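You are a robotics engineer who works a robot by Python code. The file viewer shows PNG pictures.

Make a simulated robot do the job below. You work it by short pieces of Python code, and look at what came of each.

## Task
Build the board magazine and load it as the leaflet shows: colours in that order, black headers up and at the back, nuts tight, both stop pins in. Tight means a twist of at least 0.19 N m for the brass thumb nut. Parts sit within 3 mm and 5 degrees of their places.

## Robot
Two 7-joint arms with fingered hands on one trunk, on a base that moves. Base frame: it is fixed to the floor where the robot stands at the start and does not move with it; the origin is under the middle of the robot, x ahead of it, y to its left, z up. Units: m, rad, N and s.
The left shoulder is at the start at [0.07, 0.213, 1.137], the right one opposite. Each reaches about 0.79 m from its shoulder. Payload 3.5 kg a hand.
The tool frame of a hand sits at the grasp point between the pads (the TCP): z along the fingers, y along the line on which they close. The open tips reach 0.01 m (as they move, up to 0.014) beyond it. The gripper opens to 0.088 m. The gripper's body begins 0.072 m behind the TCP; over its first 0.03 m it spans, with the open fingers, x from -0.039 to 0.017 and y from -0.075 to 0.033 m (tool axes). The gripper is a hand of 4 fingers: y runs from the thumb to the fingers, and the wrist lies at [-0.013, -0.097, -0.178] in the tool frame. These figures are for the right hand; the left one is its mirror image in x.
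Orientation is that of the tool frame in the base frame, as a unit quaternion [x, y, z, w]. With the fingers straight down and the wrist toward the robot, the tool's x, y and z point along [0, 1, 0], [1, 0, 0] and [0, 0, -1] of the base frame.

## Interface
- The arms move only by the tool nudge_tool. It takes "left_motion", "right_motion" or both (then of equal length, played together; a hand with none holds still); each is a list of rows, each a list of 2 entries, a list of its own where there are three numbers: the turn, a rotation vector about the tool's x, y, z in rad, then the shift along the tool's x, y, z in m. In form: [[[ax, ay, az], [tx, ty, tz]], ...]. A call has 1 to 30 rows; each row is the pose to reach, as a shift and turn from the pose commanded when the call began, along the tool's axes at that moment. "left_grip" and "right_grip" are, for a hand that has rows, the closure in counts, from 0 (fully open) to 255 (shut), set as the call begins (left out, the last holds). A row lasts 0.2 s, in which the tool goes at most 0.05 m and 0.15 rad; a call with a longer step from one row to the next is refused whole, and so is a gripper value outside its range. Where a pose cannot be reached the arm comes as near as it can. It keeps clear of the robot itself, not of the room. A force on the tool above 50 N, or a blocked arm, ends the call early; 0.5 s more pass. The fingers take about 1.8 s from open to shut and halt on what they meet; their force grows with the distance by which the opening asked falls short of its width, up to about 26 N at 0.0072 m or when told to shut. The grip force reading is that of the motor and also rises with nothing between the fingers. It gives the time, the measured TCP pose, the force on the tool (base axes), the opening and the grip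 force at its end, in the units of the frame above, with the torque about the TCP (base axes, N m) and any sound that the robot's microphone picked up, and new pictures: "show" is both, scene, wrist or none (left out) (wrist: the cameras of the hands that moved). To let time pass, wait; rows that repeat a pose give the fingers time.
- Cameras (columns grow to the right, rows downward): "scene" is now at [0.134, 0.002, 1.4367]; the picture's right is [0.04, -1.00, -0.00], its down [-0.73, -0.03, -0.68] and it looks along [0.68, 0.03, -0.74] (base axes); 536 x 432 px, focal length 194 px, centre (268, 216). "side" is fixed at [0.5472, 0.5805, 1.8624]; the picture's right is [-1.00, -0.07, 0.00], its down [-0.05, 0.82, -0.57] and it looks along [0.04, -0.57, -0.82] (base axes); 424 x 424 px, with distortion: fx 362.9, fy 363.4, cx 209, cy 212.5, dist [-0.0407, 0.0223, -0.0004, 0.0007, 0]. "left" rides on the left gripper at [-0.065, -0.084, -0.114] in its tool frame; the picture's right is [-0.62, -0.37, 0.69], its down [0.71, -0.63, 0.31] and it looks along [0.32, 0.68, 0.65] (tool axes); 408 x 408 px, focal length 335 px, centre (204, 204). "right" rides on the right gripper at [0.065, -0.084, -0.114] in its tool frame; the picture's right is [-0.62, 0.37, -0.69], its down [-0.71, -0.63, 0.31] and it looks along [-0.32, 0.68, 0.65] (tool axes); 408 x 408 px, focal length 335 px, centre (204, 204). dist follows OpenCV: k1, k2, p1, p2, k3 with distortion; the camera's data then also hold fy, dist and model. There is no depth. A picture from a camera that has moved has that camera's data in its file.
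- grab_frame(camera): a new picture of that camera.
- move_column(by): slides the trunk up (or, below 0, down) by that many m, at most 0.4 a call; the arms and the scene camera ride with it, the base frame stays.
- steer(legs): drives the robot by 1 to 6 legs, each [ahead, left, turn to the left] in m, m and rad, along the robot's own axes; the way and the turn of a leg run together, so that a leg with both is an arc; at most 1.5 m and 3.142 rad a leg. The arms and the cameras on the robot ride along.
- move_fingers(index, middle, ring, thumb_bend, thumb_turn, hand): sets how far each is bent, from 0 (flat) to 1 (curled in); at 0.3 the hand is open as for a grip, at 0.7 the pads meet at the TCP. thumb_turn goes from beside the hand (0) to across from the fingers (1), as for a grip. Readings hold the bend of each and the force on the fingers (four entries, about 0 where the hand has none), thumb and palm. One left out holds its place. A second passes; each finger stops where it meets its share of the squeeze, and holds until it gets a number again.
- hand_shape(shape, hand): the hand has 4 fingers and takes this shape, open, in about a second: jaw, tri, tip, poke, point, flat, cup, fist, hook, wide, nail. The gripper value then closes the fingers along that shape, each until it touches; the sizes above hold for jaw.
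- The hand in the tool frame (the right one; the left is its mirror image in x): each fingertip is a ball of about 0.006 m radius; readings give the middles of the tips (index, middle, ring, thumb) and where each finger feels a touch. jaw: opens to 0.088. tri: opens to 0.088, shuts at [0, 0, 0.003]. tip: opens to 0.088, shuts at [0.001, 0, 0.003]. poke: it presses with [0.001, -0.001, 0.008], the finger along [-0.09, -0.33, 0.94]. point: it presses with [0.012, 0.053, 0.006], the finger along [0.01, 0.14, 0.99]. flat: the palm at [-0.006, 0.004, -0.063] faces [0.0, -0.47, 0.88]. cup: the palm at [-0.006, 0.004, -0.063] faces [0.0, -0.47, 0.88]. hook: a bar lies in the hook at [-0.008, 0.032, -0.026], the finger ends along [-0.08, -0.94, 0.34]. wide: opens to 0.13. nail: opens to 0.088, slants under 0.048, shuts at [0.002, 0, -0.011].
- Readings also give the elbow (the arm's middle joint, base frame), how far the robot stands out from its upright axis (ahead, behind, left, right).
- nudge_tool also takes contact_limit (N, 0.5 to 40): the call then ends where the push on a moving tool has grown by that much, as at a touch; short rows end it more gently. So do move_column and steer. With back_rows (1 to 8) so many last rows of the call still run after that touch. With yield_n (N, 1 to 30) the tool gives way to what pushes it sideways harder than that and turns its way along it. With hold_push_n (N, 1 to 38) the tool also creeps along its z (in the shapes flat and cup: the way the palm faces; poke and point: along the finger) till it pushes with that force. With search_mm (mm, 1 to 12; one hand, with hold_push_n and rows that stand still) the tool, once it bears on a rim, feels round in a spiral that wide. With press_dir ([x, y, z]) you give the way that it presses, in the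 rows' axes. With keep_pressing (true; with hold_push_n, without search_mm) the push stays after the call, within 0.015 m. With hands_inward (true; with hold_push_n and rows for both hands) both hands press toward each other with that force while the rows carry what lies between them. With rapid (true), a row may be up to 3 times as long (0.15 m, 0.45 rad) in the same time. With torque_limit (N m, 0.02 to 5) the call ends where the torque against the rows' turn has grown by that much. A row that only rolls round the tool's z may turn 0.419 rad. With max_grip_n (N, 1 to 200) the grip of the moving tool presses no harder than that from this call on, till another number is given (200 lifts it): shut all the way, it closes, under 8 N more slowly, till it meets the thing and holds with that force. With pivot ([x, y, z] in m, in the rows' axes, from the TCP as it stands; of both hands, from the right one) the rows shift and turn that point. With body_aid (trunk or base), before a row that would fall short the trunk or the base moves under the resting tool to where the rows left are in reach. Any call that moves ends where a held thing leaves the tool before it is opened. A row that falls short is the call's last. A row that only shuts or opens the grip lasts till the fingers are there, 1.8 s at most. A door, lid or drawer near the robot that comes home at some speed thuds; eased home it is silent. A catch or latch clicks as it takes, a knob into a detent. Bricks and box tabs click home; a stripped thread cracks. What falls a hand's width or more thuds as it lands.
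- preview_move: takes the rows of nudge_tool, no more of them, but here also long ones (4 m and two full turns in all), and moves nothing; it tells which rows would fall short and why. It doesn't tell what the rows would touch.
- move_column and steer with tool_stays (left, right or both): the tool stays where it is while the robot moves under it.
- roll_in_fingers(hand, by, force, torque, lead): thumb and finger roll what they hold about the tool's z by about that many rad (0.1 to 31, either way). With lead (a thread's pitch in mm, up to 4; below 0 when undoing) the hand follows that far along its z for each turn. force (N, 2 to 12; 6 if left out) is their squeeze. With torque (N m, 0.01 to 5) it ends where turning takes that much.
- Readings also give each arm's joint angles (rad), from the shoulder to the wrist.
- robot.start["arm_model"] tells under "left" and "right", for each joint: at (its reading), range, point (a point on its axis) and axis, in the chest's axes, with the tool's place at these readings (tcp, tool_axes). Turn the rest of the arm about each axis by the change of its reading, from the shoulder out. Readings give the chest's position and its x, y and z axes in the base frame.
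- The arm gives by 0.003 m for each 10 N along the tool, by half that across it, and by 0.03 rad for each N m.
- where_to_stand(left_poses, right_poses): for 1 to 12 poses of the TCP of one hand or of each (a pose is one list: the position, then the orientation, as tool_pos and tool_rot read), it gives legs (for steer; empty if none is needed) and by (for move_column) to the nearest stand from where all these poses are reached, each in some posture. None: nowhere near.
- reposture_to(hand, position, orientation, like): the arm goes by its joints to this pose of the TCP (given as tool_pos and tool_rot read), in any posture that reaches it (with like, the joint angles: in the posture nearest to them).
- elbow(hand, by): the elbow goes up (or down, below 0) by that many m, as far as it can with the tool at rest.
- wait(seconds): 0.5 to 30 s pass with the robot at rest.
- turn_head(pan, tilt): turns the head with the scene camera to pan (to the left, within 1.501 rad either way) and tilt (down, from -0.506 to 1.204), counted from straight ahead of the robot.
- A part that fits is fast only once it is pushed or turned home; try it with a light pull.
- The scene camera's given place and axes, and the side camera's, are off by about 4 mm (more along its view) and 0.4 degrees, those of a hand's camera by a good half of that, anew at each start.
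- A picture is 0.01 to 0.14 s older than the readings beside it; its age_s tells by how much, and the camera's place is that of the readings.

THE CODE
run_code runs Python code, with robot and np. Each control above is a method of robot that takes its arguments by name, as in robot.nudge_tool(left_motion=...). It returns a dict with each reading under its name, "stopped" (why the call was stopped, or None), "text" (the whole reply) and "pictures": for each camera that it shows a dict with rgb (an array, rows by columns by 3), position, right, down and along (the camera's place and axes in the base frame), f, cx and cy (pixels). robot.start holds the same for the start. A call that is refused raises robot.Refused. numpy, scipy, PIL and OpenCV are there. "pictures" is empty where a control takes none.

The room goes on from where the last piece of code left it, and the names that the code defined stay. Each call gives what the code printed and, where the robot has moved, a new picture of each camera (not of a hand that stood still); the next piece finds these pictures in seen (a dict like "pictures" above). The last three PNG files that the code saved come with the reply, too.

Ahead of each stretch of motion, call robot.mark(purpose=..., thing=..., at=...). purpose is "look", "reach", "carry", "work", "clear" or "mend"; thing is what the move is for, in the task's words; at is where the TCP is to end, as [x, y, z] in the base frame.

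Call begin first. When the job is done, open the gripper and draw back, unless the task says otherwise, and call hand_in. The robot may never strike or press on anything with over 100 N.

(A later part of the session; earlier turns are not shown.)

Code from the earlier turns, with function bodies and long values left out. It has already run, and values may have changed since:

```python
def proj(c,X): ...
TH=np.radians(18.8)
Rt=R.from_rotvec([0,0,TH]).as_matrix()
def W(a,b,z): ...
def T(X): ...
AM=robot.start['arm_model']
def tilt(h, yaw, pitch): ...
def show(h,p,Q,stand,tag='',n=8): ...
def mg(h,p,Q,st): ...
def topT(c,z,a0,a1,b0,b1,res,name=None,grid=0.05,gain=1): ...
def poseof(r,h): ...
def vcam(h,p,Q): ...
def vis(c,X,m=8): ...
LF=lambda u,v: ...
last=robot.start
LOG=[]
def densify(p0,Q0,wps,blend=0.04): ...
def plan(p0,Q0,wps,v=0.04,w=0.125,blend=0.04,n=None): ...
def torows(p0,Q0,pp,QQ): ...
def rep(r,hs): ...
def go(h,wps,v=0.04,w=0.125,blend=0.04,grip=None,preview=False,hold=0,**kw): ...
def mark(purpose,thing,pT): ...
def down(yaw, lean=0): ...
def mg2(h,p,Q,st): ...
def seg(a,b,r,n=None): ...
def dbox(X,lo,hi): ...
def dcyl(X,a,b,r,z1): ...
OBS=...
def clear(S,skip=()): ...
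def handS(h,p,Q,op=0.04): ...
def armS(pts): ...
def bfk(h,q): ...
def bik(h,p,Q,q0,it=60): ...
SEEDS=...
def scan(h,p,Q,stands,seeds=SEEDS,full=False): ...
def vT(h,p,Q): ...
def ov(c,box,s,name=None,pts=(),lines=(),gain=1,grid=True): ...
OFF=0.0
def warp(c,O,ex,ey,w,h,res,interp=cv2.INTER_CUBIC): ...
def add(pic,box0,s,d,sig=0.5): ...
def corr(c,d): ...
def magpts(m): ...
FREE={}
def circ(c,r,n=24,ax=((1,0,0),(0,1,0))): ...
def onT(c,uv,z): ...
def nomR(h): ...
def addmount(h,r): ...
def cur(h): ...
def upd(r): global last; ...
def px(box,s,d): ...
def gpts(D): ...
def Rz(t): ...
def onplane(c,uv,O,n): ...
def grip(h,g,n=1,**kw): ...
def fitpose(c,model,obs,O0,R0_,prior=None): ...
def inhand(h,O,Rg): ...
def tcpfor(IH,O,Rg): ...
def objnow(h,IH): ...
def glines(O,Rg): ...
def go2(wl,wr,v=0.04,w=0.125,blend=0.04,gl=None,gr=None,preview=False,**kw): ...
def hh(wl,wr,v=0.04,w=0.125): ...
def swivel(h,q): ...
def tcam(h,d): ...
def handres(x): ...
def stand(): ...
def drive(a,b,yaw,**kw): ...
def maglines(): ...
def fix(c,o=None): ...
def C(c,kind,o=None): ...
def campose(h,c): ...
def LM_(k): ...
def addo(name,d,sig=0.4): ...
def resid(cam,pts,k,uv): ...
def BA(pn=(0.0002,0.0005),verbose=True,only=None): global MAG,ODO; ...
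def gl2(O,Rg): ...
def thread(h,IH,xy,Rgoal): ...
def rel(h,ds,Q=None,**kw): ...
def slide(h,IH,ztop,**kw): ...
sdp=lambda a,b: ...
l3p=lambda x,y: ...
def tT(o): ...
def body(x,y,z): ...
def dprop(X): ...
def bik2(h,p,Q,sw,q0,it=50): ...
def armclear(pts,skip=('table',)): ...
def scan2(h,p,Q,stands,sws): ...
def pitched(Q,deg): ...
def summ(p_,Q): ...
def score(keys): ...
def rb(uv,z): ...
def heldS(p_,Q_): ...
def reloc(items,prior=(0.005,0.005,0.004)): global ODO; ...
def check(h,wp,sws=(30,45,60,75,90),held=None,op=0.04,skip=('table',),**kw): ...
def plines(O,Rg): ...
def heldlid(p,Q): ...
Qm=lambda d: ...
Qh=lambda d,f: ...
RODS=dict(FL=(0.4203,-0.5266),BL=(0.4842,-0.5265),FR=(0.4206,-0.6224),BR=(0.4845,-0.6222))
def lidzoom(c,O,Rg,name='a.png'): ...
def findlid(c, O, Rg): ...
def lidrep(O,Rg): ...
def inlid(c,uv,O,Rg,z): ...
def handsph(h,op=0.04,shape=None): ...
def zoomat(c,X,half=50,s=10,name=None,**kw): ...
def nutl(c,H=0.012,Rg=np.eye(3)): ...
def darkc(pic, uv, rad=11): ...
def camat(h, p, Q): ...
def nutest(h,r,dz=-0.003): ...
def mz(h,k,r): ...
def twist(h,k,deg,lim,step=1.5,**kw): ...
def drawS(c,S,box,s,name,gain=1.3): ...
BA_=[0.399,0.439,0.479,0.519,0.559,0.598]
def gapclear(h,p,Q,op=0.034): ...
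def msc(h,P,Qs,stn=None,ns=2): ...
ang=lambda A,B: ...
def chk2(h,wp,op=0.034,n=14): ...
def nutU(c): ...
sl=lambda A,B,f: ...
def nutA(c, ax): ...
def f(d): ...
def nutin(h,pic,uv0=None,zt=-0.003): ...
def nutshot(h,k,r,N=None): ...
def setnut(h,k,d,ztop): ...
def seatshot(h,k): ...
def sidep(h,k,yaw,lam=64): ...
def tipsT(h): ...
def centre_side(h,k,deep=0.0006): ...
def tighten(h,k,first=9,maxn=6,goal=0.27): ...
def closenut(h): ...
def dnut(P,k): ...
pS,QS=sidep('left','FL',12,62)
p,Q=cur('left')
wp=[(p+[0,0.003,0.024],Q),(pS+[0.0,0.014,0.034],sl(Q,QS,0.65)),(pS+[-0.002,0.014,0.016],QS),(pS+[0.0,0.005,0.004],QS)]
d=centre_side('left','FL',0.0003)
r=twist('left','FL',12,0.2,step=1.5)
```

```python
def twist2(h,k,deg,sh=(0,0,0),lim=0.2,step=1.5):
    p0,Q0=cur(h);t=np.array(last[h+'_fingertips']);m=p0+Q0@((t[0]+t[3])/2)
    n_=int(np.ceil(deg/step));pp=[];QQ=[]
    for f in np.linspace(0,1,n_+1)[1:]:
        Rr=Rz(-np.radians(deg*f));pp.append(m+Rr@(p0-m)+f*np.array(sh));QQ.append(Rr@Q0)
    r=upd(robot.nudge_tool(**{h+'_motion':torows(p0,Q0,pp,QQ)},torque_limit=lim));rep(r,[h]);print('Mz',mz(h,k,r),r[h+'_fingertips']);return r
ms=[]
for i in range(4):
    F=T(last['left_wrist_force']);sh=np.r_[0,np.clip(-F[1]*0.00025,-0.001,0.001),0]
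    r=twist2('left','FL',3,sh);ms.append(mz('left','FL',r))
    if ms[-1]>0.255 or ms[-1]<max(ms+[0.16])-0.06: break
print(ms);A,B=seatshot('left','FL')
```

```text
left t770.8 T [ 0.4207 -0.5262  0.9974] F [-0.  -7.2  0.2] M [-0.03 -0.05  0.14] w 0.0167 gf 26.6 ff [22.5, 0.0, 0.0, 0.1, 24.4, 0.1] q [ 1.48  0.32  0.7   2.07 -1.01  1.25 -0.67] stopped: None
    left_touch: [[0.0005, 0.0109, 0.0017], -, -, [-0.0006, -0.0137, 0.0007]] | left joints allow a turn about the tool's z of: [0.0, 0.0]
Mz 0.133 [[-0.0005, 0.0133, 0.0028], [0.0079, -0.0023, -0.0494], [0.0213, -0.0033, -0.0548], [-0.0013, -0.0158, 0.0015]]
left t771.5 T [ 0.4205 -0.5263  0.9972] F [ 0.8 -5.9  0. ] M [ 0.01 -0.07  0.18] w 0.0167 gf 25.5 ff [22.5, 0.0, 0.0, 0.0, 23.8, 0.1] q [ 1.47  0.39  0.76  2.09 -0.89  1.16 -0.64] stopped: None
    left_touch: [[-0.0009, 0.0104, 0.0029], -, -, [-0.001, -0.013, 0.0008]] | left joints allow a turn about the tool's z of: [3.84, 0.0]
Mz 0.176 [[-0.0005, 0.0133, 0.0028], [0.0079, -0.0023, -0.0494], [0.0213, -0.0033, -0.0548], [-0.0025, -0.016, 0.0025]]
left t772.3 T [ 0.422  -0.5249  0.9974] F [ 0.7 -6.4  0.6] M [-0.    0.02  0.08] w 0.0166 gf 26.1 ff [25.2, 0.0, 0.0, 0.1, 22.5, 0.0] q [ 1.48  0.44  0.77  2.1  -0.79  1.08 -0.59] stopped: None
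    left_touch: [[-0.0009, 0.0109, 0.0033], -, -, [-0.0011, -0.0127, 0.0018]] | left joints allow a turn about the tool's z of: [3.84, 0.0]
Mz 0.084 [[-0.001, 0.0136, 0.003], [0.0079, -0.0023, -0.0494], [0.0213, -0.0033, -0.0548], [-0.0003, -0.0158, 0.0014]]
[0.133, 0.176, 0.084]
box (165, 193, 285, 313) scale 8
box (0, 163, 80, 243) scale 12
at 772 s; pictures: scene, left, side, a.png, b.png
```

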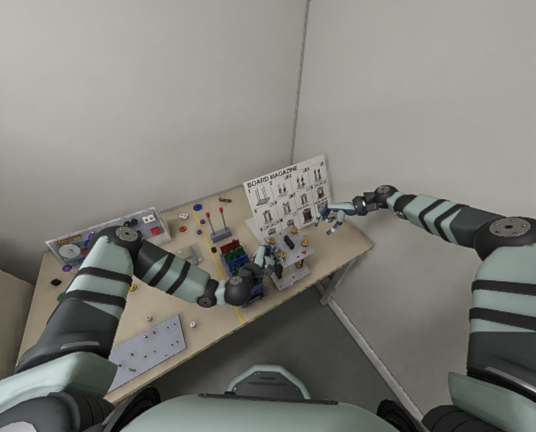

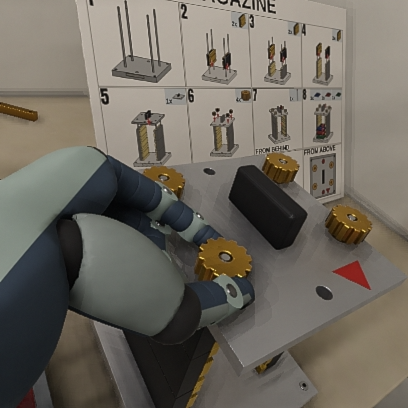

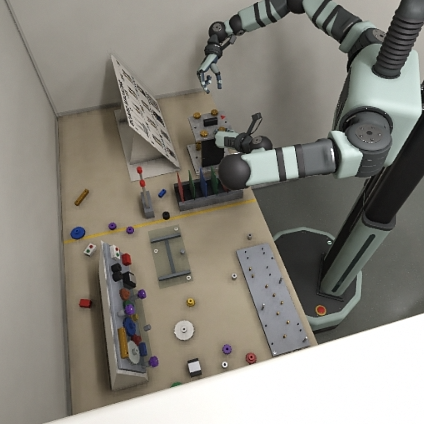

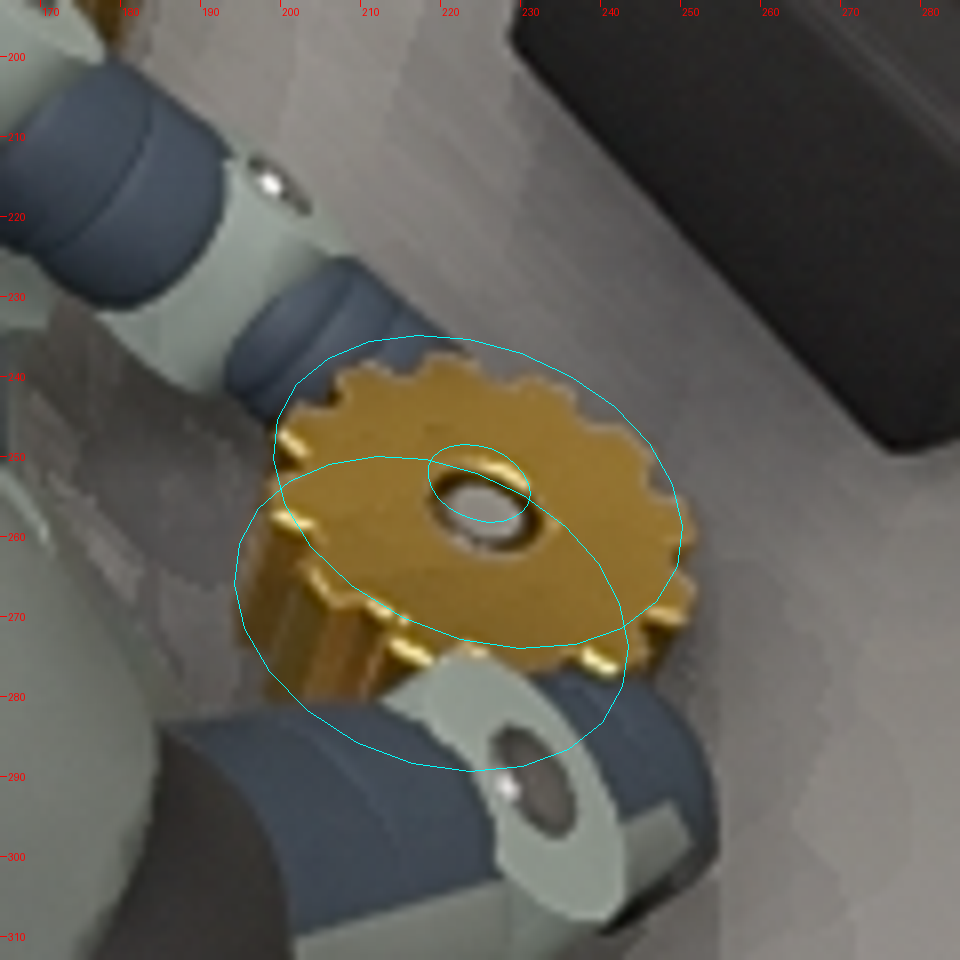

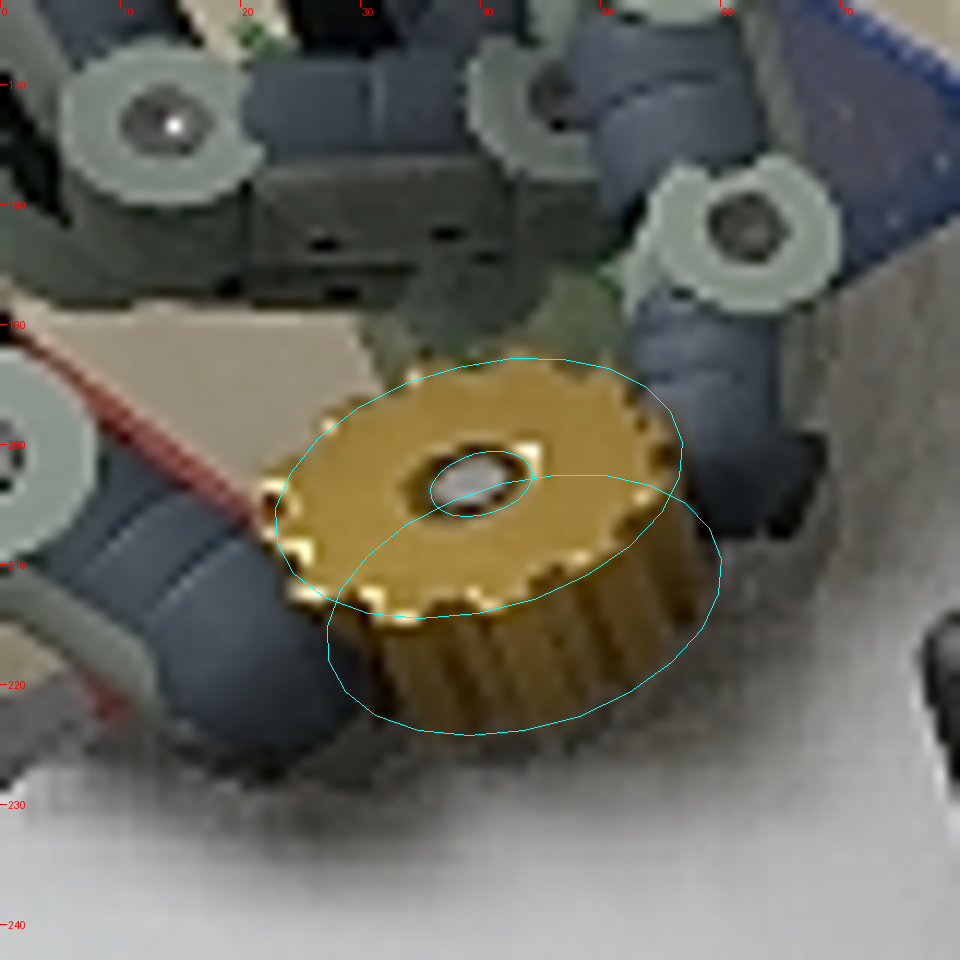

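```python
Bprev=B;ms=[]
for i in range(4):
    F=T(last['left_wrist_force']);sh=np.r_[0,np.clip(F[1]*0.0001,-0.0005,0.0005),0]
    r=twist2('left','FL',3.5,sh);ms.append(mz('left','FL',r))
    if ms[-1]>0.25 or ms[-1]<max(ms)-0.06: break
print(ms);A,B=seatshot('left','FL')
```

```text
left t773.1 T [ 0.4221 -0.525   0.9975] F [ 0.3 -5.3  0.6] M [-0.02  0.03  0.15] w 0.0166 gf 26.0 ff [24.9, 0.0, 0.1, 0.0, 22.5, 0.1] q [ 1.5   0.48  0.78  2.09 -0.69  0.99 -0.53] stopped: None
    left_touch: [[-0.0007, 0.0117, 0.0034], -, -, [-0.001, -0.0132, 0.0017]] | left joints allow a turn about the tool's z of: [3.84, 0.0]
Mz 0.143 [[-0.001, 0.0136, 0.003], [0.0079, -0.0023, -0.0494], [0.0213, -0.0033, -0.0548], [-0.0003, -0.0158, 0.0014]]
left t773.9 T [ 0.4223 -0.5249  0.9975] F [ 0.7 -5.1  0.2] M [-0.01 -0.04  0.17] w 0.0166 gf 25.7 ff [25.3, 0.0, 0.0, 0.0, 22.8, 0.0] q [ 1.53  0.51  0.77  2.09 -0.62  0.91 -0.49] stopped: None
    left_touch: [[-0.0016, 0.0108, 0.0026], -, -, [-0.0011, -0.0127, 0.0024]] | left joints allow a turn about the tool's z of: [3.84, -0.175]
Mz 0.166 [[-0.001, 0.0136, 0.003], [0.0079, -0.0023, -0.0494], [0.0213, -0.0033, -0.0548], [-0.0003, -0.0158, 0.0014]]
left t774.8 T [ 0.4223 -0.525   0.9976] F [ 2.5 -4.5 -0.8] M [0.02 0.03 0.21] w 0.0166 gf 26.1 ff [25.7, 0.1, 0.0, 0.0, 22.9, 0.0] q [ 1.55  0.52  0.76  2.07 -0.58  0.82 -0.46] stopped: None
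    left_touch: [[-0.0014, 0.0109, 0.003], -, -, [-0.0005, -0.0134, 0.0019]] | left joints allow a turn about the tool's z of: [3.84, -4.189]
Mz 0.204 [[-0.001, 0.0136, 0.003], [0.0079, -0.0023, -0.0494], [0.0213, -0.0033, -0.0548], [-0.0003, -0.0158, 0.0014]]
left t775.6 T [ 0.4222 -0.5268  0.9974] F [ 1.3 -2.6 -1. ] M [-0.03  0.    0.23] w 0.0167 gf 25.5 ff [25.5, 0.0, 0.0, 0.0, 23.5, 0.0] q [ 1.58  0.54  0.75  2.05 -0.54  0.74 -0.44] stopped: None
    left_touch: [[-0.0003, 0.0106, 0.0027], -, -, [-0.0007, -0.0132, 0.002]] | left joints allow a turn about the tool's z of: [3.84, -4.189]
Mz 0.225 [[-0.001, 0.0136, 0.003], [0.0079, -0.0023, -0.0494], [0.0213, -0.0033, -0.0548], [-0.0003, -0.0158, 0.0014]]
[0.143, 0.166, 0.204, 0.225]
box (166, 198, 286, 318) scale 8
box (0, 163, 80, 243) scale 12
at 776 s; pictures: scene, left, side, a.png, b.png
```

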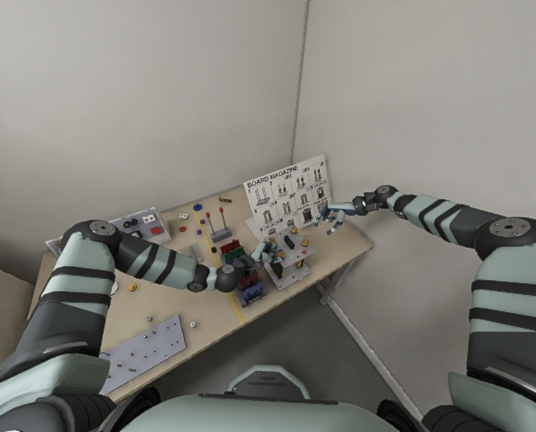

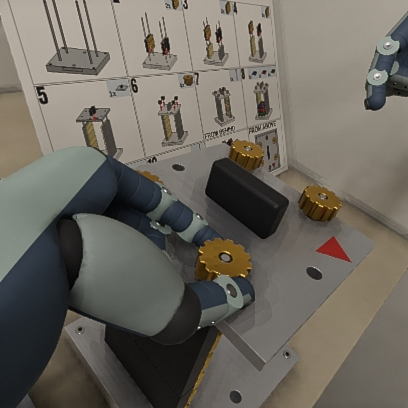

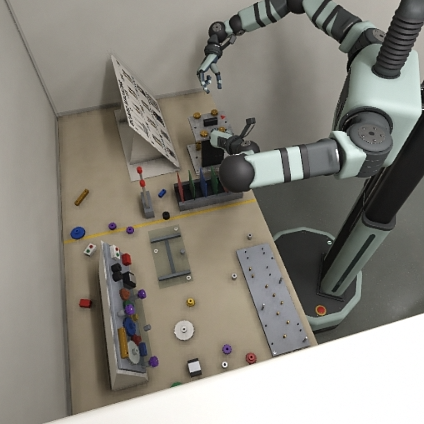

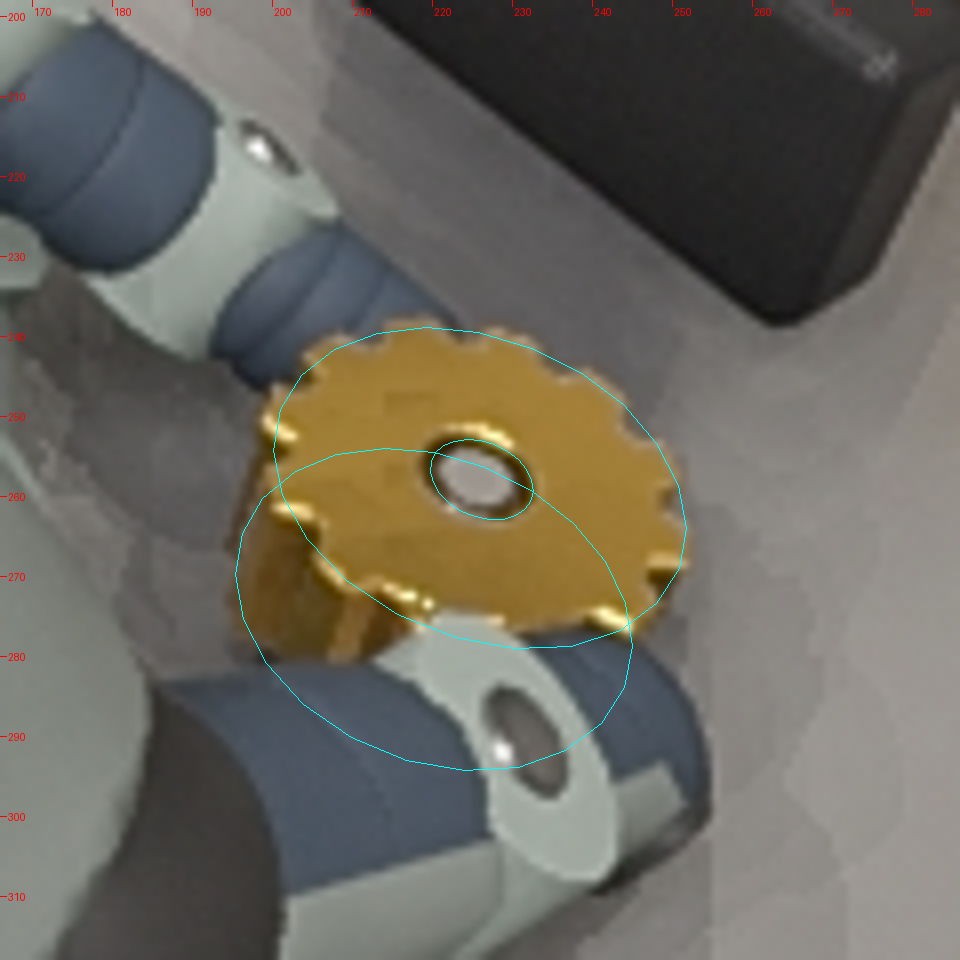

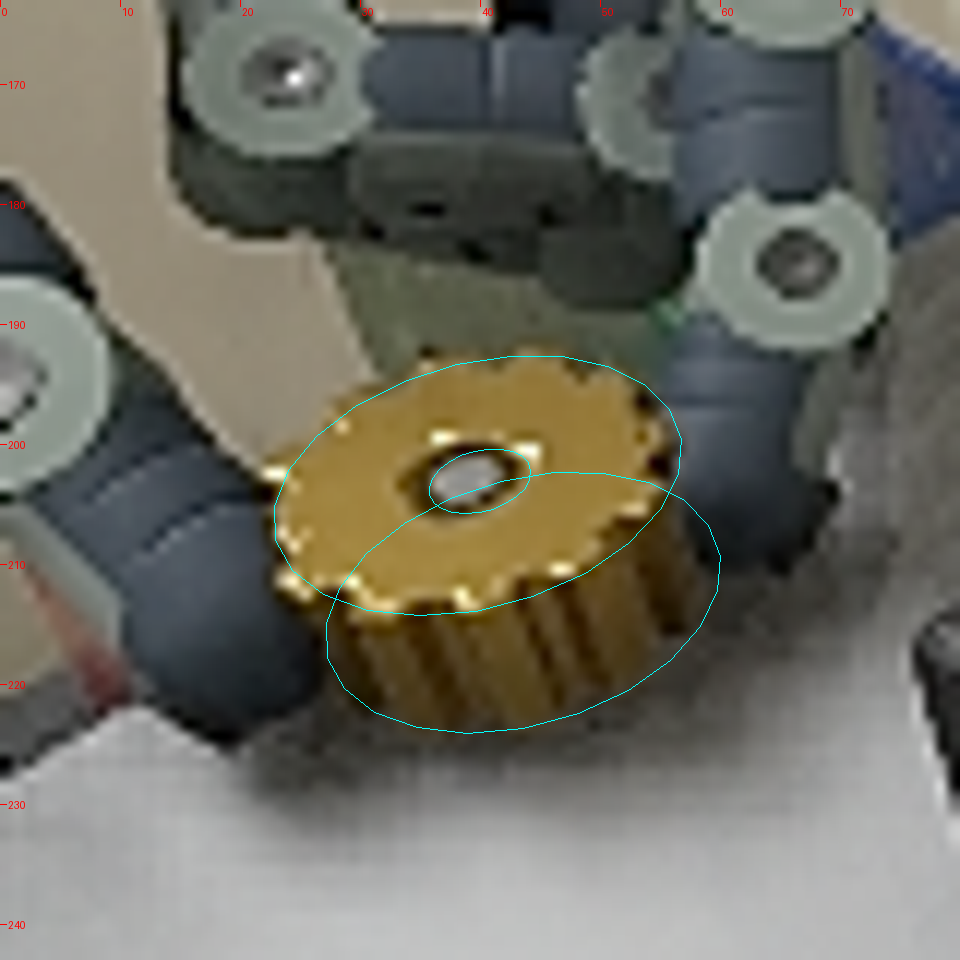

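```python
ms=[]
for i in range(2):
    r=twist2('left','FL',3.2);ms.append(mz('left','FL',r))
    if ms[-1]>0.26 or ms[-1]<0.17: break
print(ms);A,B=seatshot('left','FL')
```

```text
left t776.4 T [ 0.4223 -0.5267  0.9974] F [ 2.1 -3.4  1. ] M [-0.02 -0.03  0.27] w 0.0167 gf 26.1 ff [26.6, 0.0, 0.0, 0.0, 23.1, 0.1] q [ 1.6   0.55  0.74  2.03 -0.52  0.65 -0.42] stopped: None
    left_touch: [[-0.0008, 0.011, 0.0031], -, -, [-0.0008, -0.0125, 0.0017]] | left joints allow a turn about the tool's z of: [3.84, -4.363]
Mz 0.262 [[-0.001, 0.0136, 0.003], [0.0079, -0.0023, -0.0494], [0.0213, -0.0033, -0.0548], [-0.0003, -0.0158, 0.0014]]
[0.262]
box (167, 197, 287, 317) scale 8
box (1, 164, 81, 244) scale 12
at 776 s; pictures: scene, left, side, a.png, b.png
```

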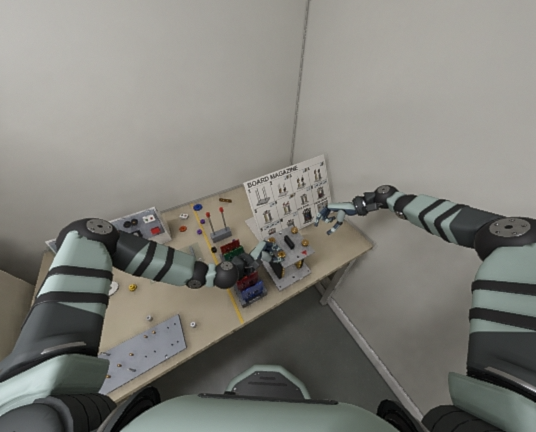

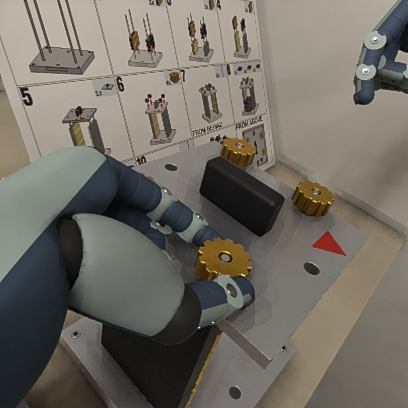

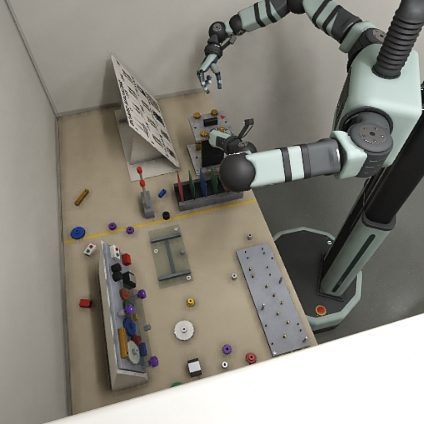

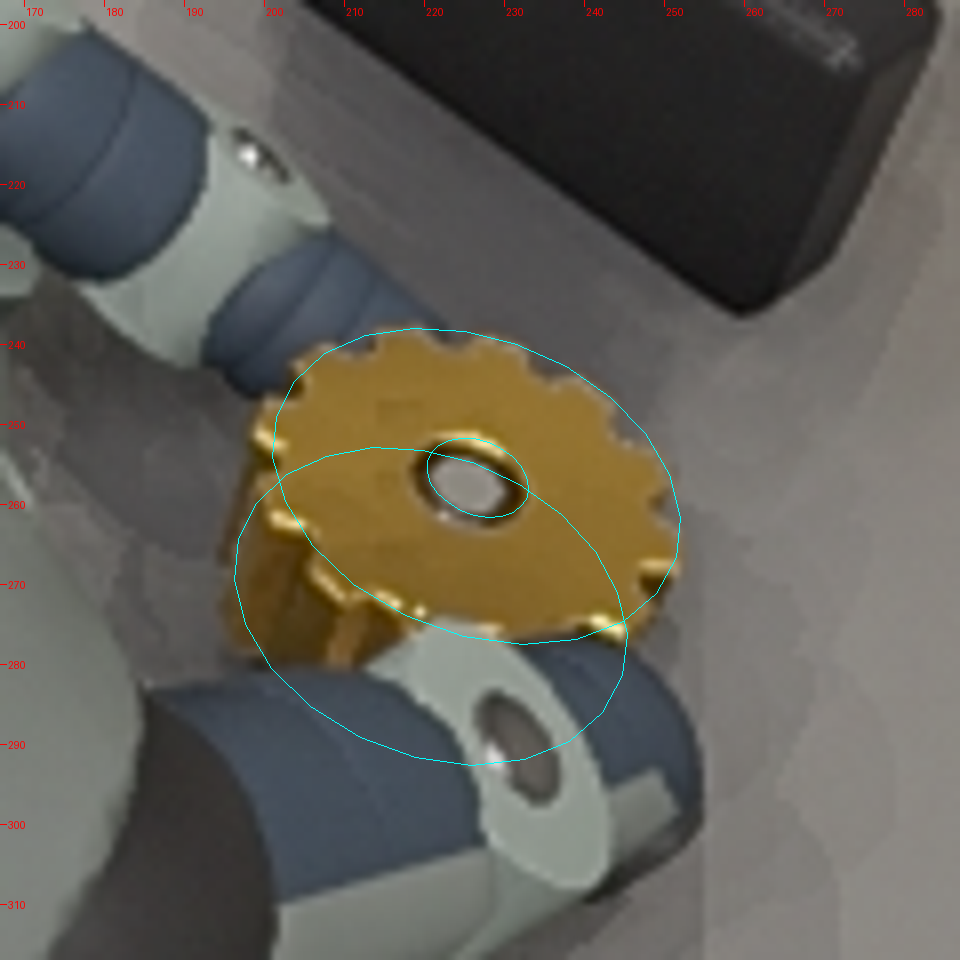

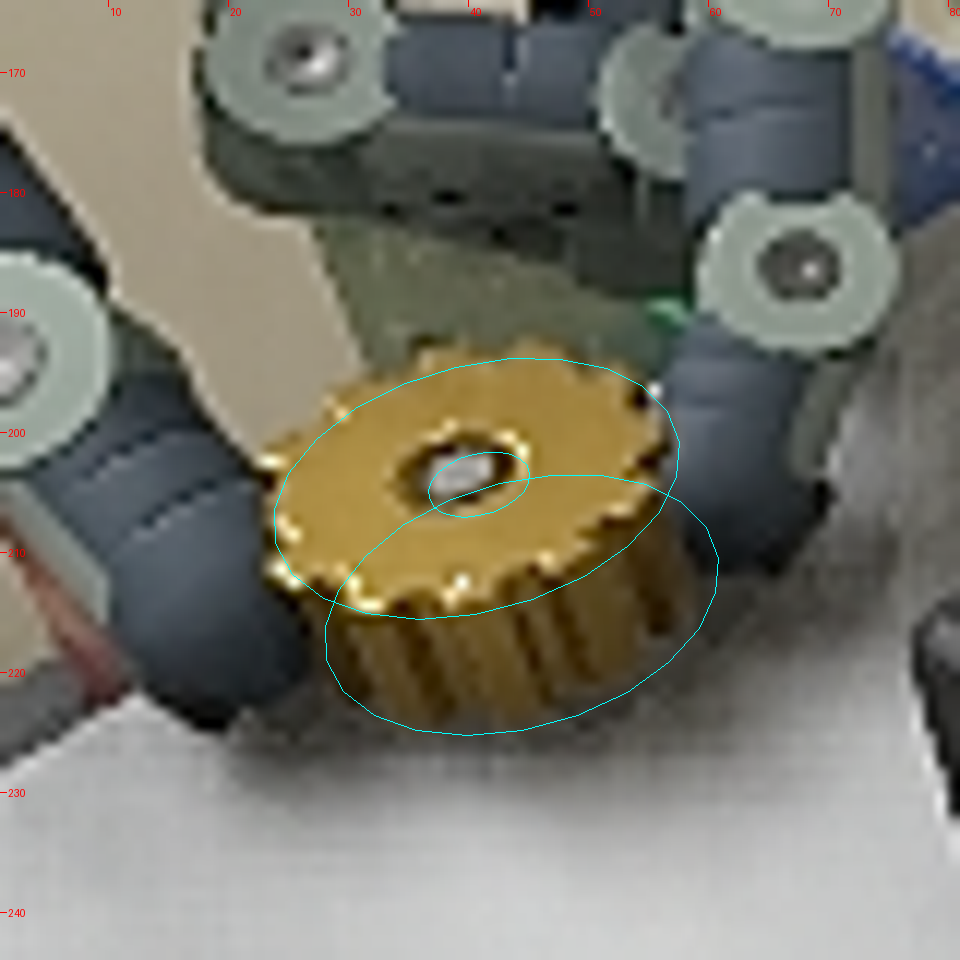

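```python
B=robot.grab_frame(camera='right')['pictures']['right'];cR=C(B,'right')
print(FREE['p1'],FREE['p2'],FREE['LPB'],FREE['LPF'])
ov(cR,(135,40,215,180),7.5,name='a.png',gain=1.1)
sd=C(robot.grab_frame(camera='side')['pictures']['side'],'side');ov(sd,(125,160,170,225),15,name='b.png')
for j in robot.start['arm_model']['left']['joints'] if 'joints' in robot.start['arm_model']['left'] else robot.start['arm_model']['left'].items(): print(j)
print(last['stands out'],last['trunk travel left (down, up)'],stand())
```

```text
[ 0.7228 -0.3726  0.989 ] [ 0.7228 -0.4286  0.9887] [ 0.5029 -0.574   0.989 ] [ 0.3918 -0.5747  0.989 ]
('at', [2.63475, 0.05969, 0.87982, 1.2706, 1.04318, -0.58556, -0.34837])
('range', [[-1.15192, 2.96706], [-0.40143, 2.56563], [-2.56563, 2.56563], [0.03491, 2.51327], [-1.46608, 1.46608], [-2.00713, 2.00713], [-3.00197, 3.00197]])
('point', [[0.0671, 0.1463, 0.0002], [0.0671, 0.2138, 0.0002], [0.1098, 0.2191, 0.0775], [0.2262, 0.2093, 0.2503], [0.389, 0.0587, 0.2775], [0.4553, 0.0723, 0.2522], [0.4886, 0.0722, 0.2084]])
('axis', [[0.0, -1.0, 0.0008], [-0.8755, 0.0004, 0.4832], [-0.4823, -0.0603, -0.8739], [0.6563, 0.6359, -0.4061], [0.2892, 0.2851, 0.9138], [0.2717, -0.9398, 0.2072], [-0.6052, 0.0006, 0.7961]])
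('slides', [False, False, False, False, False, False, False])
('tcp', [0.553, 0.0595, 0.0748])
('tool_axes', [[0.0001, 1.0, -0.0007], [1.0, 0.0, 0.0042], [0.0042, -0.0007, -1.0]])
('_ax', array([[ 0.    , -1.    ,  0.0008],
       [-0.8755,  0.0004,  0.4832],
       [-0.4823, -0.0603, -0.8739],
       [ 0.6563,  0.6359, -0.4061],
       [ 0.2892,  0.2851,  0.9138],
       [ 0.2717, -0.9398,  0.2072],
       [-0.6052,  0.0006,  0.7961]]))
('_pt', array([[0.0671, 0.1463, 0.0002],
       [0.0671, 0.2138, 0.0002],
       [0.1098, 0.2191, 0.0775],
       [0.2262, 0.2093, 0.2503],
       [0.389 , 0.0587, 0.2775],
       [0.4553, 0.0723, 0.2522],
       [0.4886, 0.0722, 0.2084]]))
('_at', array([ 2.6347,  0.0597,  0.8798,  1.2706,  1.0432, -0.5856, -0.3484]))
('_rg', array([[-1.1519,  2.9671],
       [-0.4014,  2.5656],
       [-2.5656,  2.5656],
       [ 0.0349,  2.5133],
       [-1.4661,  1.4661],
       [-2.0071,  2.0071],
       [-3.002 ,  3.002 ]]))
('_R', array([[ 0.0001,  1.    ,  0.0042],
       [ 1.    , -0.    , -0.0007],
       [-0.0007,  0.0042, -1.    ]]))
[0.622, 0.265, 0.423, 0.452] [-0.823, 0.017] [ 0.0318 -0.2523 -0.5511  1.2588]
at 776 s; pictures: a.png, b.png
```

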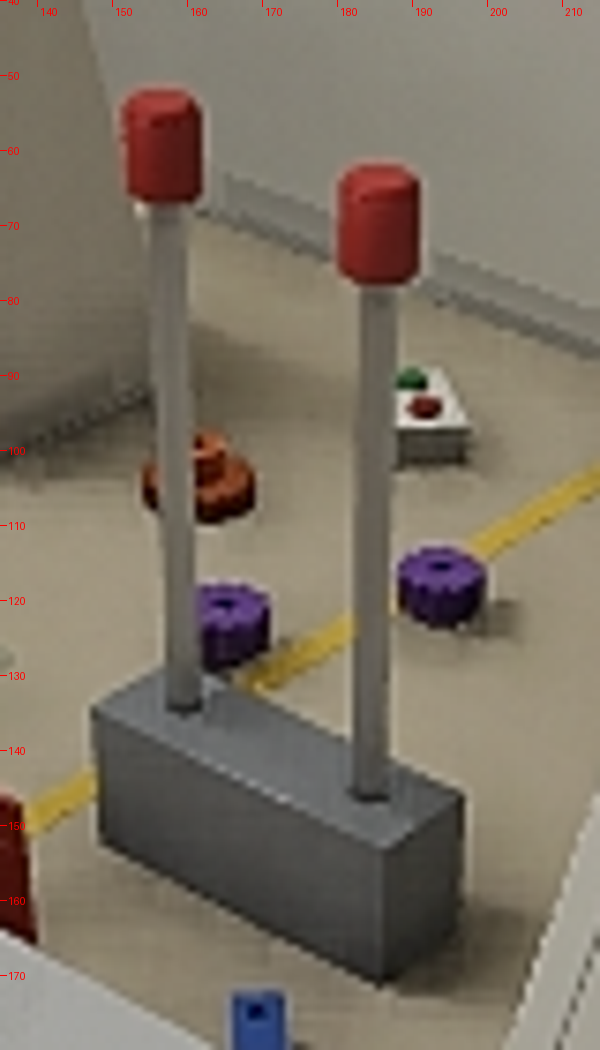

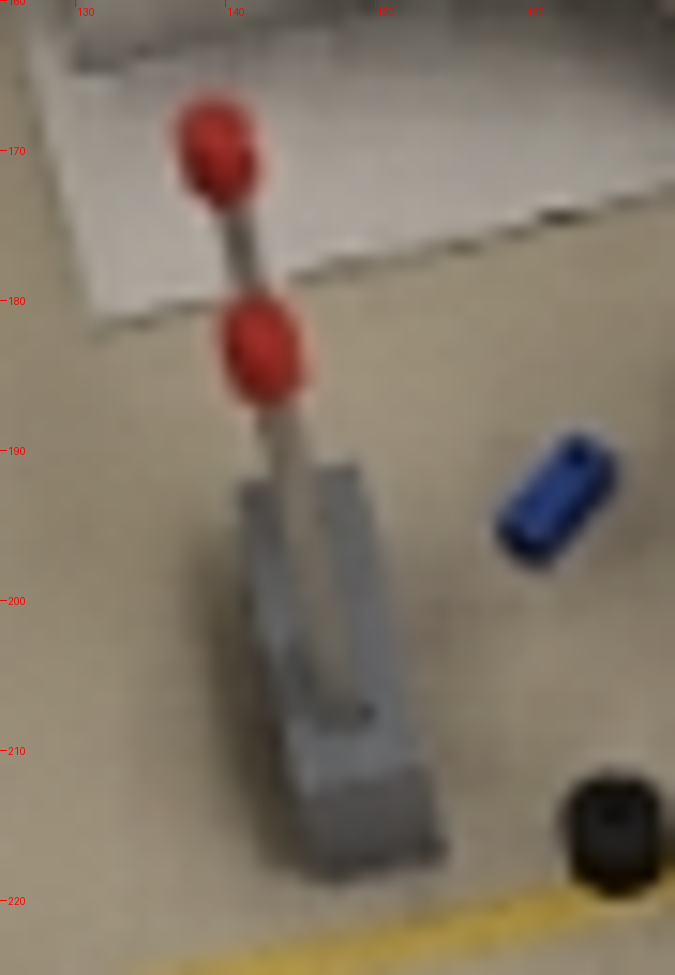

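```python
def zon(c,ab,uv):
    zs=np.linspace(0.8,1.25,4501);P=np.c_[np.full(len(zs),ab[0]),np.full(len(zs),ab[1]),zs];e=np.linalg.norm(proj(c,P@Rt.T)+OFF-np.array(uv),axis=1);return zs[e.argmin()].round(4),e.min().round(1)
print(OFF)
for k,top,bot,blk in (('p1',(156.5,53.2),(157,65.8),(159.5,134.3)),('p2',(185.6,63.6),(185.3,76.3),(184.4,146))):
    print(k,[zon(cR,FREE[k][:2],u) for u in (top,bot,blk)],'scale mm/px',np.dot(W(*FREE[k])-cR['position'],cR['along'])/cR['f']*1000)
def pinl(top,u=(0,0,-1),L=0.176,H=0.019):
    top=np.array(top,float);u=np.array(u,float);e1=np.cross(u,[0,1,0]);e1/=np.linalg.norm(e1);e2=np.cross(u,e1)
    return [circ(top,0.007,ax=(e1,e2)),circ(top+u*H,0.007,ax=(e1,e2)),np.array([top,top+u*L]),circ(top+u*L,0.003,ax=(e1,e2))]
ov(cR,(135,40,215,180),7.5,name='a.png',gain=1.1,lines=pinl([*FREE['p1'][:2],0.998])+pinl([*FREE['p2'][:2],0.998]))
Qs=[down(y,l) for l in (0,-30,-60,30) for y in (30,0,-30,-60,-90,-120)]
for nm,P in (('p1',[*FREE['p1'][:2],0.99]),('p2',[*FREE['p2'][:2],0.99]),('p2up',[0.70,-0.43,1.10]),('over',[0.503,-0.574,1.18]),('in',[0.503,-0.574,1.0]),('overF',[0.392,-0.574,1.18]),('inF',[0.392,-0.574,1.0])):
    print(nm);print(np.round(msc('left',P,Qs).reshape(4,-1),2))
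print([ (y,l,clear(handS('left',[*FREE['p2'][:2],0.992],down(y,l),0.035),('pin2',)),clear(handS('left',[0.503,-0.574,1.003],down(y,l),0.025),('lid','mag'))) for l in (0,-30) for y in (0,-30,-60,-90,-120)])
```

```text
0.0
p1 [(np.float64(1.0006), np.float64(2.0)), (np.float64(0.9819), np.float64(2.0)), (np.float64(0.8606), np.float64(2.0))] scale mm/px 1.5218787822135789
p2 [(np.float64(1.0001), np.float64(2.3)), (np.float64(0.9817), np.float64(2.3)), (np.float64(0.8603), np.float64(1.7))] scale mm/px 1.4554534767794578
p1
[[ 0.2   0.52  0.8   0.81  0.4  -1.  ]
 [ 0.58  1.04  0.84  0.06 -1.   -1.  ]
 [ 0.86  1.06  0.51 -1.   -1.   -1.  ]
 [-1.   -1.    0.29  0.79  1.    0.72]]
p2
[[ 0.07  0.27  0.58  0.64  0.07 -1.  ]
 [ 0.61  0.93  0.71 -1.   -1.   -1.  ]
 [ 1.    1.01  0.39 -1.   -1.   -1.  ]
 [-1.   -1.    0.06  0.55  0.82  0.56]]
p2up
[[-1.    0.27  0.56  0.74  0.5  -1.  ]
 [ 0.49  0.85  0.9   0.39 -1.   -1.  ]
 [ 0.71  0.86  0.84 -1.   -1.   -1.  ]
 [-1.   -1.    0.06  0.51  0.76  0.83]]
over
[[-1.   -1.    0.12  0.35  0.48  0.45]
 [ 0.02  0.42  0.6   0.7   0.55 -1.  ]
 [ 0.13  0.56  0.71  0.9  -1.   -1.  ]
 [-1.   -1.   -1.   -1.    0.35  0.6 ]]
in
[[-1.   -1.    0.18  0.39  0.5   0.43]
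 [-1.    0.42  0.69  0.71  0.51 -1.  ]
 [ 0.37  0.72  0.9   0.77 -1.   -1.  ]
 [-1.   -1.   -1.    0.02  0.37  0.58]]
overF
[[-1.   -1.    0.14  0.29  0.48  0.48]
 [-1.    0.24  0.47  0.67  0.63  0.41]
 [-1.    0.31  0.4   0.73  0.71 -1.  ]
 [-1.   -1.   -1.   -1.    0.21  0.5 ]]
inF
[[-1.   -1.    0.11  0.31  0.47  0.45]
 [-1.    0.18  0.55  0.71  0.59  0.34]
 [ 0.07  0.53  0.59  0.88  0.59 -1.  ]
 [-1.   -1.   -1.   -1.    0.22  0.53]]
[(0, 0, (np.float64(0.024), 'pin1'), (np.float64(0.001), 'handle')), (-30, 0, (np.float64(0.03), 'pin1'), (np.float64(0.005), 'handle')), (-60, 0, (np.float64(0.018), 'pin1'), (np.float64(0.01), 'rodBL')), (-90, 0, (np.float64(0.012), 'pin1'), (np.float64(0.007), 'rodBR')), (-120, 0, (np.float64(0.018), 'pin1'), (np.float64(0.011), 'rodBR')), (0, -30, (np.float64(0.004), 'pin1'), (np.float64(0.0), 'handle')), (-30, -30, (np.float64(0.013), 'pin1'), (np.float64(0.008), 'handle')), (-60, -30, (np.float64(0.01), 'pin1'), (np.float64(0.007), 'rodBL')), (-90, -30, (np.float64(0.012), 'pin1'), (np.float64(0.009), 'rodBR')), (-120, -30, (np.float64(0.02), 'pin1'), (np.float64(0.009), 'rodBR'))]
at 776 s; pictures: a.png
```

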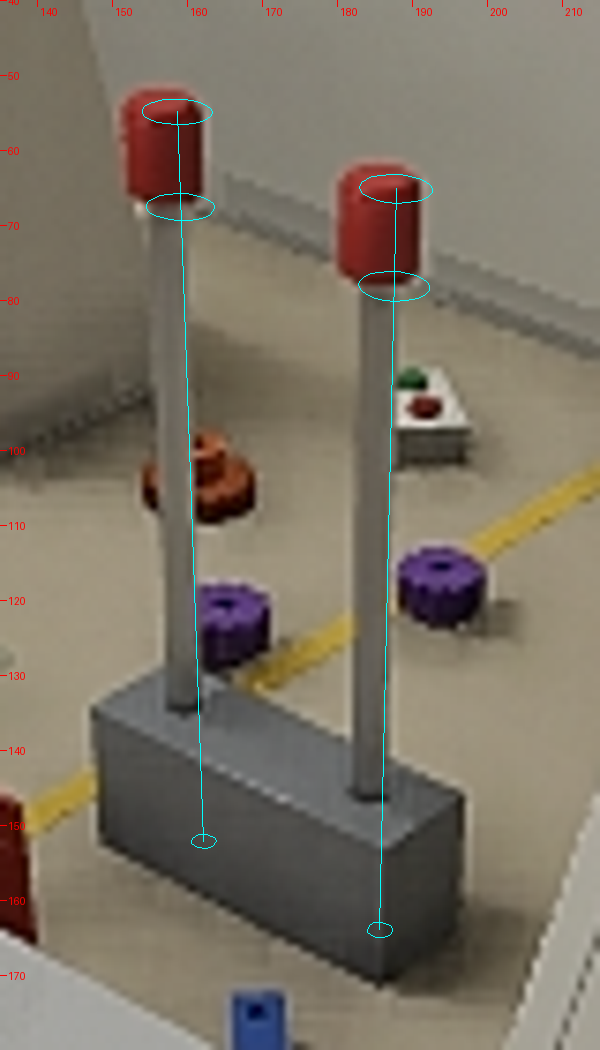

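```python
RF=np.array([[0,0,-1],[0,-1,0],[-1,0,0]],float)
print(BA_,[ (i,r_['right_fingertips']) for i,r_ in enumerate(LOG) if r_['right_shape']=='tri'][:4:3],[ (i,r_['left_fingertips']) for i,r_ in enumerate(LOG) if r_['left_shape']=='tri'][-3:])
leans=(-45,-30,-15,0,15,30,45)
print('leans',leans)
for a in (0.399,0.479,0.598):
    for z in (0.914,1.02): print('pick',a,z,np.round(msc('right',[a,-0.4055,z],[down(0,l) for l in leans],ns=4),2))
for z in (0.849,0.897,0.969):
    for a in (0.30,0.39): print('ins',a,z,np.round(msc('right',[a,-0.5745,z],[RF@down(0,l) for l in leans],ns=4),2))
for P,Q in (([0.479,-0.4055,0.914],down(0)),([0.598,-0.4055,0.914],down(0)),([0.31,-0.5745,0.849],RF@down(0)),([0.31,-0.5745,0.969],RF@down(0))):
    m,q,pts=scan('right',P,Q,[stand()],full=True);print(m,np.round(q,2),np.round(pts[0,3],3),np.round(pts[0,5],3))
print(last['right_joint angles'],AM['right']['_rg'].T)
```

```text
[0.399, 0.439, 0.479, 0.519, 0.559, 0.598] [] [(66, [[-0.0082, 0.0207, 0.0026], [0.0065, 0.0219, 0.0024], [0.021, -0.0064, -0.0468], [0.0003, -0.0236, 0.0015]]), (67, [[-0.0082, 0.0207, 0.0026], [0.0079, 0.0227, 0.0023], [0.021, -0.0064, -0.0468], [0.0003, -0.0236, 0.0015]]), (68, [[-0.0082, 0.0207, 0.0026], [0.0079, 0.0227, 0.0023], [0.021, -0.0064, -0.0468], [0.0003, -0.0236, 0.0015]])]
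leans (-45, -30, -15, 0, 15, 30, 45)
pick 0.399 0.914 [-1.   -1.    0.1   0.37  0.53  0.58  0.67]
pick 0.399 1.02 [-1.   -1.    0.15  0.36  0.37  0.4   0.46]
pick 0.479 0.914 [-1.   -1.    0.03  0.25  0.46  0.62  0.71]
pick 0.479 1.02 [-1.   -1.    0.11  0.28  0.47  0.68  0.79]
pick 0.598 0.914 [-1.   -1.   -1.   -1.    0.08  0.22  0.28]
pick 0.598 1.02 [-1.   -1.   -1.   -1.    0.14  0.3   0.4 ]
ins 0.3 0.849 [ 0.79  0.66  0.55  0.5   0.47  0.47 -1.  ]
ins 0.39 0.849 [1.04 0.87 0.75 0.68 0.69 0.72 0.49]
ins 0.3 0.897 [ 0.63  0.49  0.38  0.32  0.31  0.31 -1.  ]
ins 0.39 0.897 [0.87 0.71 0.58 0.52 0.51 0.58 0.39]
ins 0.3 0.969 [ 0.44  0.29  0.16  0.08  0.06  0.09 -1.  ]
ins 0.39 0.969 [0.69 0.51 0.39 0.31 0.3  0.35 0.26]
[0.2463] [[ 1.8  -0.16  0.85  1.63  0.58  0.42 -0.38]] [ 0.256 -0.56   1.306] [ 0.382 -0.418  1.092]
[-1.] [[ 1.66 -0.38  0.65  0.89  0.44 -0.05 -0.46]] [ 0.273 -0.501  1.261] [ 0.503 -0.446  1.093]
[0.5115] [[ 0.82  0.94  1.07  2.   -0.63  0.57  0.95]] [-0.025 -0.727  1.116] [ 0.132 -0.562  0.946]
[0.1047] [[ 1.17  1.14  1.    2.41 -0.39  0.78  1.06]] [-0.048 -0.755  1.189] [ 0.132 -0.562  1.066]
[1.859, 0.642, 0.6, 1.166, -0.347, -1.051, -0.562] [[-1.1519 -0.4014 -2.5656  0.0349 -1.4661 -2.0071 -3.002 ]
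 [ 2.9671  2.5656  2.5656  2.5133  1.4661  2.0071  3.002 ]]
at 776 s; pictures: none, as the robot has not moved
```

```python
import itertools,time
t0=time.time()
ST=np.array([(a,b,y,z) for a in (-0.1,-0.05,0.0,0.04) for b in (-0.25,-0.32,-0.39,-0.46) for y in (-0.55,-0.3,0,0.25) for z in (1.14,1.2,1.26)])
RES={}
for l in (0,15,30):
    Qp=down(0,l);Qi=RF@Qp
    P=[([0.399,-0.4055,1.02],Qp),([0.598,-0.4055,0.914],Qp),([0.598,-0.4055,1.0],Qp),([0.305,-0.5745,0.849],Qi),([0.305,-0.5745,0.969],Qi),([0.39,-0.5745,0.849],Qi)]
    M=np.array([scan('right',p,Q,ST,seeds=[SEEDS[0],np.array([0.9,0.9,1.0,2.0,-0.5,0.6,1.0])]) for p,Q in P]).T;RES[l]=M
    for i in np.argsort(-M.min(1))[:7]: print(l,ST[i],np.round(M[i],2))
print(time.time()-t0, OBS['rwall'](np.array([[0,0,1.0]])),OBS['back'](np.array([[0,0,1.0]])))
print(sorted({tuple(np.round(T(np.r_[r_['robot x, y, heading'][:2],0])[:2],2))+(round(r_['robot x, y, heading'][2]-TH,2),) for r_ in LOG}))
```

```text
0 [-0.1  -0.25  0.    1.26] [0.45 0.39 0.42 0.54 0.13 0.73]
0 [-0.1  -0.32  0.    1.26] [0.52 0.2  0.23 0.37 0.07 0.68]
0 [-0.1  -0.25  0.25  1.26] [0.23 0.86 0.88 0.15 0.07 0.62]
0 [ 0.   -0.25 -0.3   1.26] [0.31 0.17 0.2  0.48 0.04 0.63]
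0 [-0.05 -0.25  0.    1.26] [0.24 0.54 0.55 0.3  0.03 0.62]
0 [-0.05 -0.25 -0.3   1.26] [0.51 0.02 0.06 0.56 0.15 0.76]
0 [-0.1  -0.25 -0.3   1.2 ] [ 0.5  -1.   -1.    0.46  0.15  0.71]
15 [-0.05 -0.25 -0.3   1.26] [0.49 0.21 0.27 0.48 0.15 0.76]
15 [ 0.04 -0.25 -0.55  1.26] [0.34 0.11 0.17 0.47 0.06 0.67]
15 [-0.1  -0.25  0.    1.26] [0.42 0.47 0.64 0.31 0.06 0.72]
15 [-0.05 -0.32 -0.3   1.26] [0.53 0.04 0.1  0.17 0.02 0.76]
15 [-0.1  -0.25 -0.3   1.2 ] [ 0.68 -1.   -1.    0.46  0.16  0.71]
15 [-0.1  -0.25 -0.3   1.26] [ 0.7  -1.   -1.    0.67  0.27  0.91]
15 [-0.1  -0.25  0.    1.14] [ 0.41  0.64  0.61  0.06 -1.    0.34]
30 [-0.05 -0.25 -0.3   1.26] [0.51 0.13 0.42 0.04 0.02 0.75]
30 [ 0.04 -0.25 -0.55  1.26] [0.37 0.26 0.33 0.05 0.02 0.52]
30 [-0.1  -0.25 -0.55  1.26] [ 0.54 -1.   -1.    0.82  0.52  0.63]
30 [-0.1  -0.25 -0.55  1.14] [ 0.54 -1.   -1.    0.52  0.29  0.71]
30 [-0.1  -0.25 -0.3   1.2 ] [ 0.69 -1.   -1.    0.5   0.21  0.73]
30 [-0.1  -0.25 -0.3   1.26] [ 0.73 -1.   -1.    0.7   0.33  0.84]
30 [-0.1  -0.25  0.    1.14] [ 0.4   0.67  0.72 -1.   -1.    0.4 ]
3.952971935272217 [0.985] [1.03]
[(np.float64(0.0), np.float64(0.0), np.float64(-0.33)), (np.float64(0.03), np.float64(-0.25), np.float64(-0.55)), (np.float64(0.1), np.float64(-0.35), np.float64(-0.32)), (np.float64(0.1), np.float64(-0.3), np.float64(-0.45)), (np.float64(0.26), np.float64(-0.27), np.float64(-0.95))]
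at 776 s; pictures: none, as the robot has not moved
```

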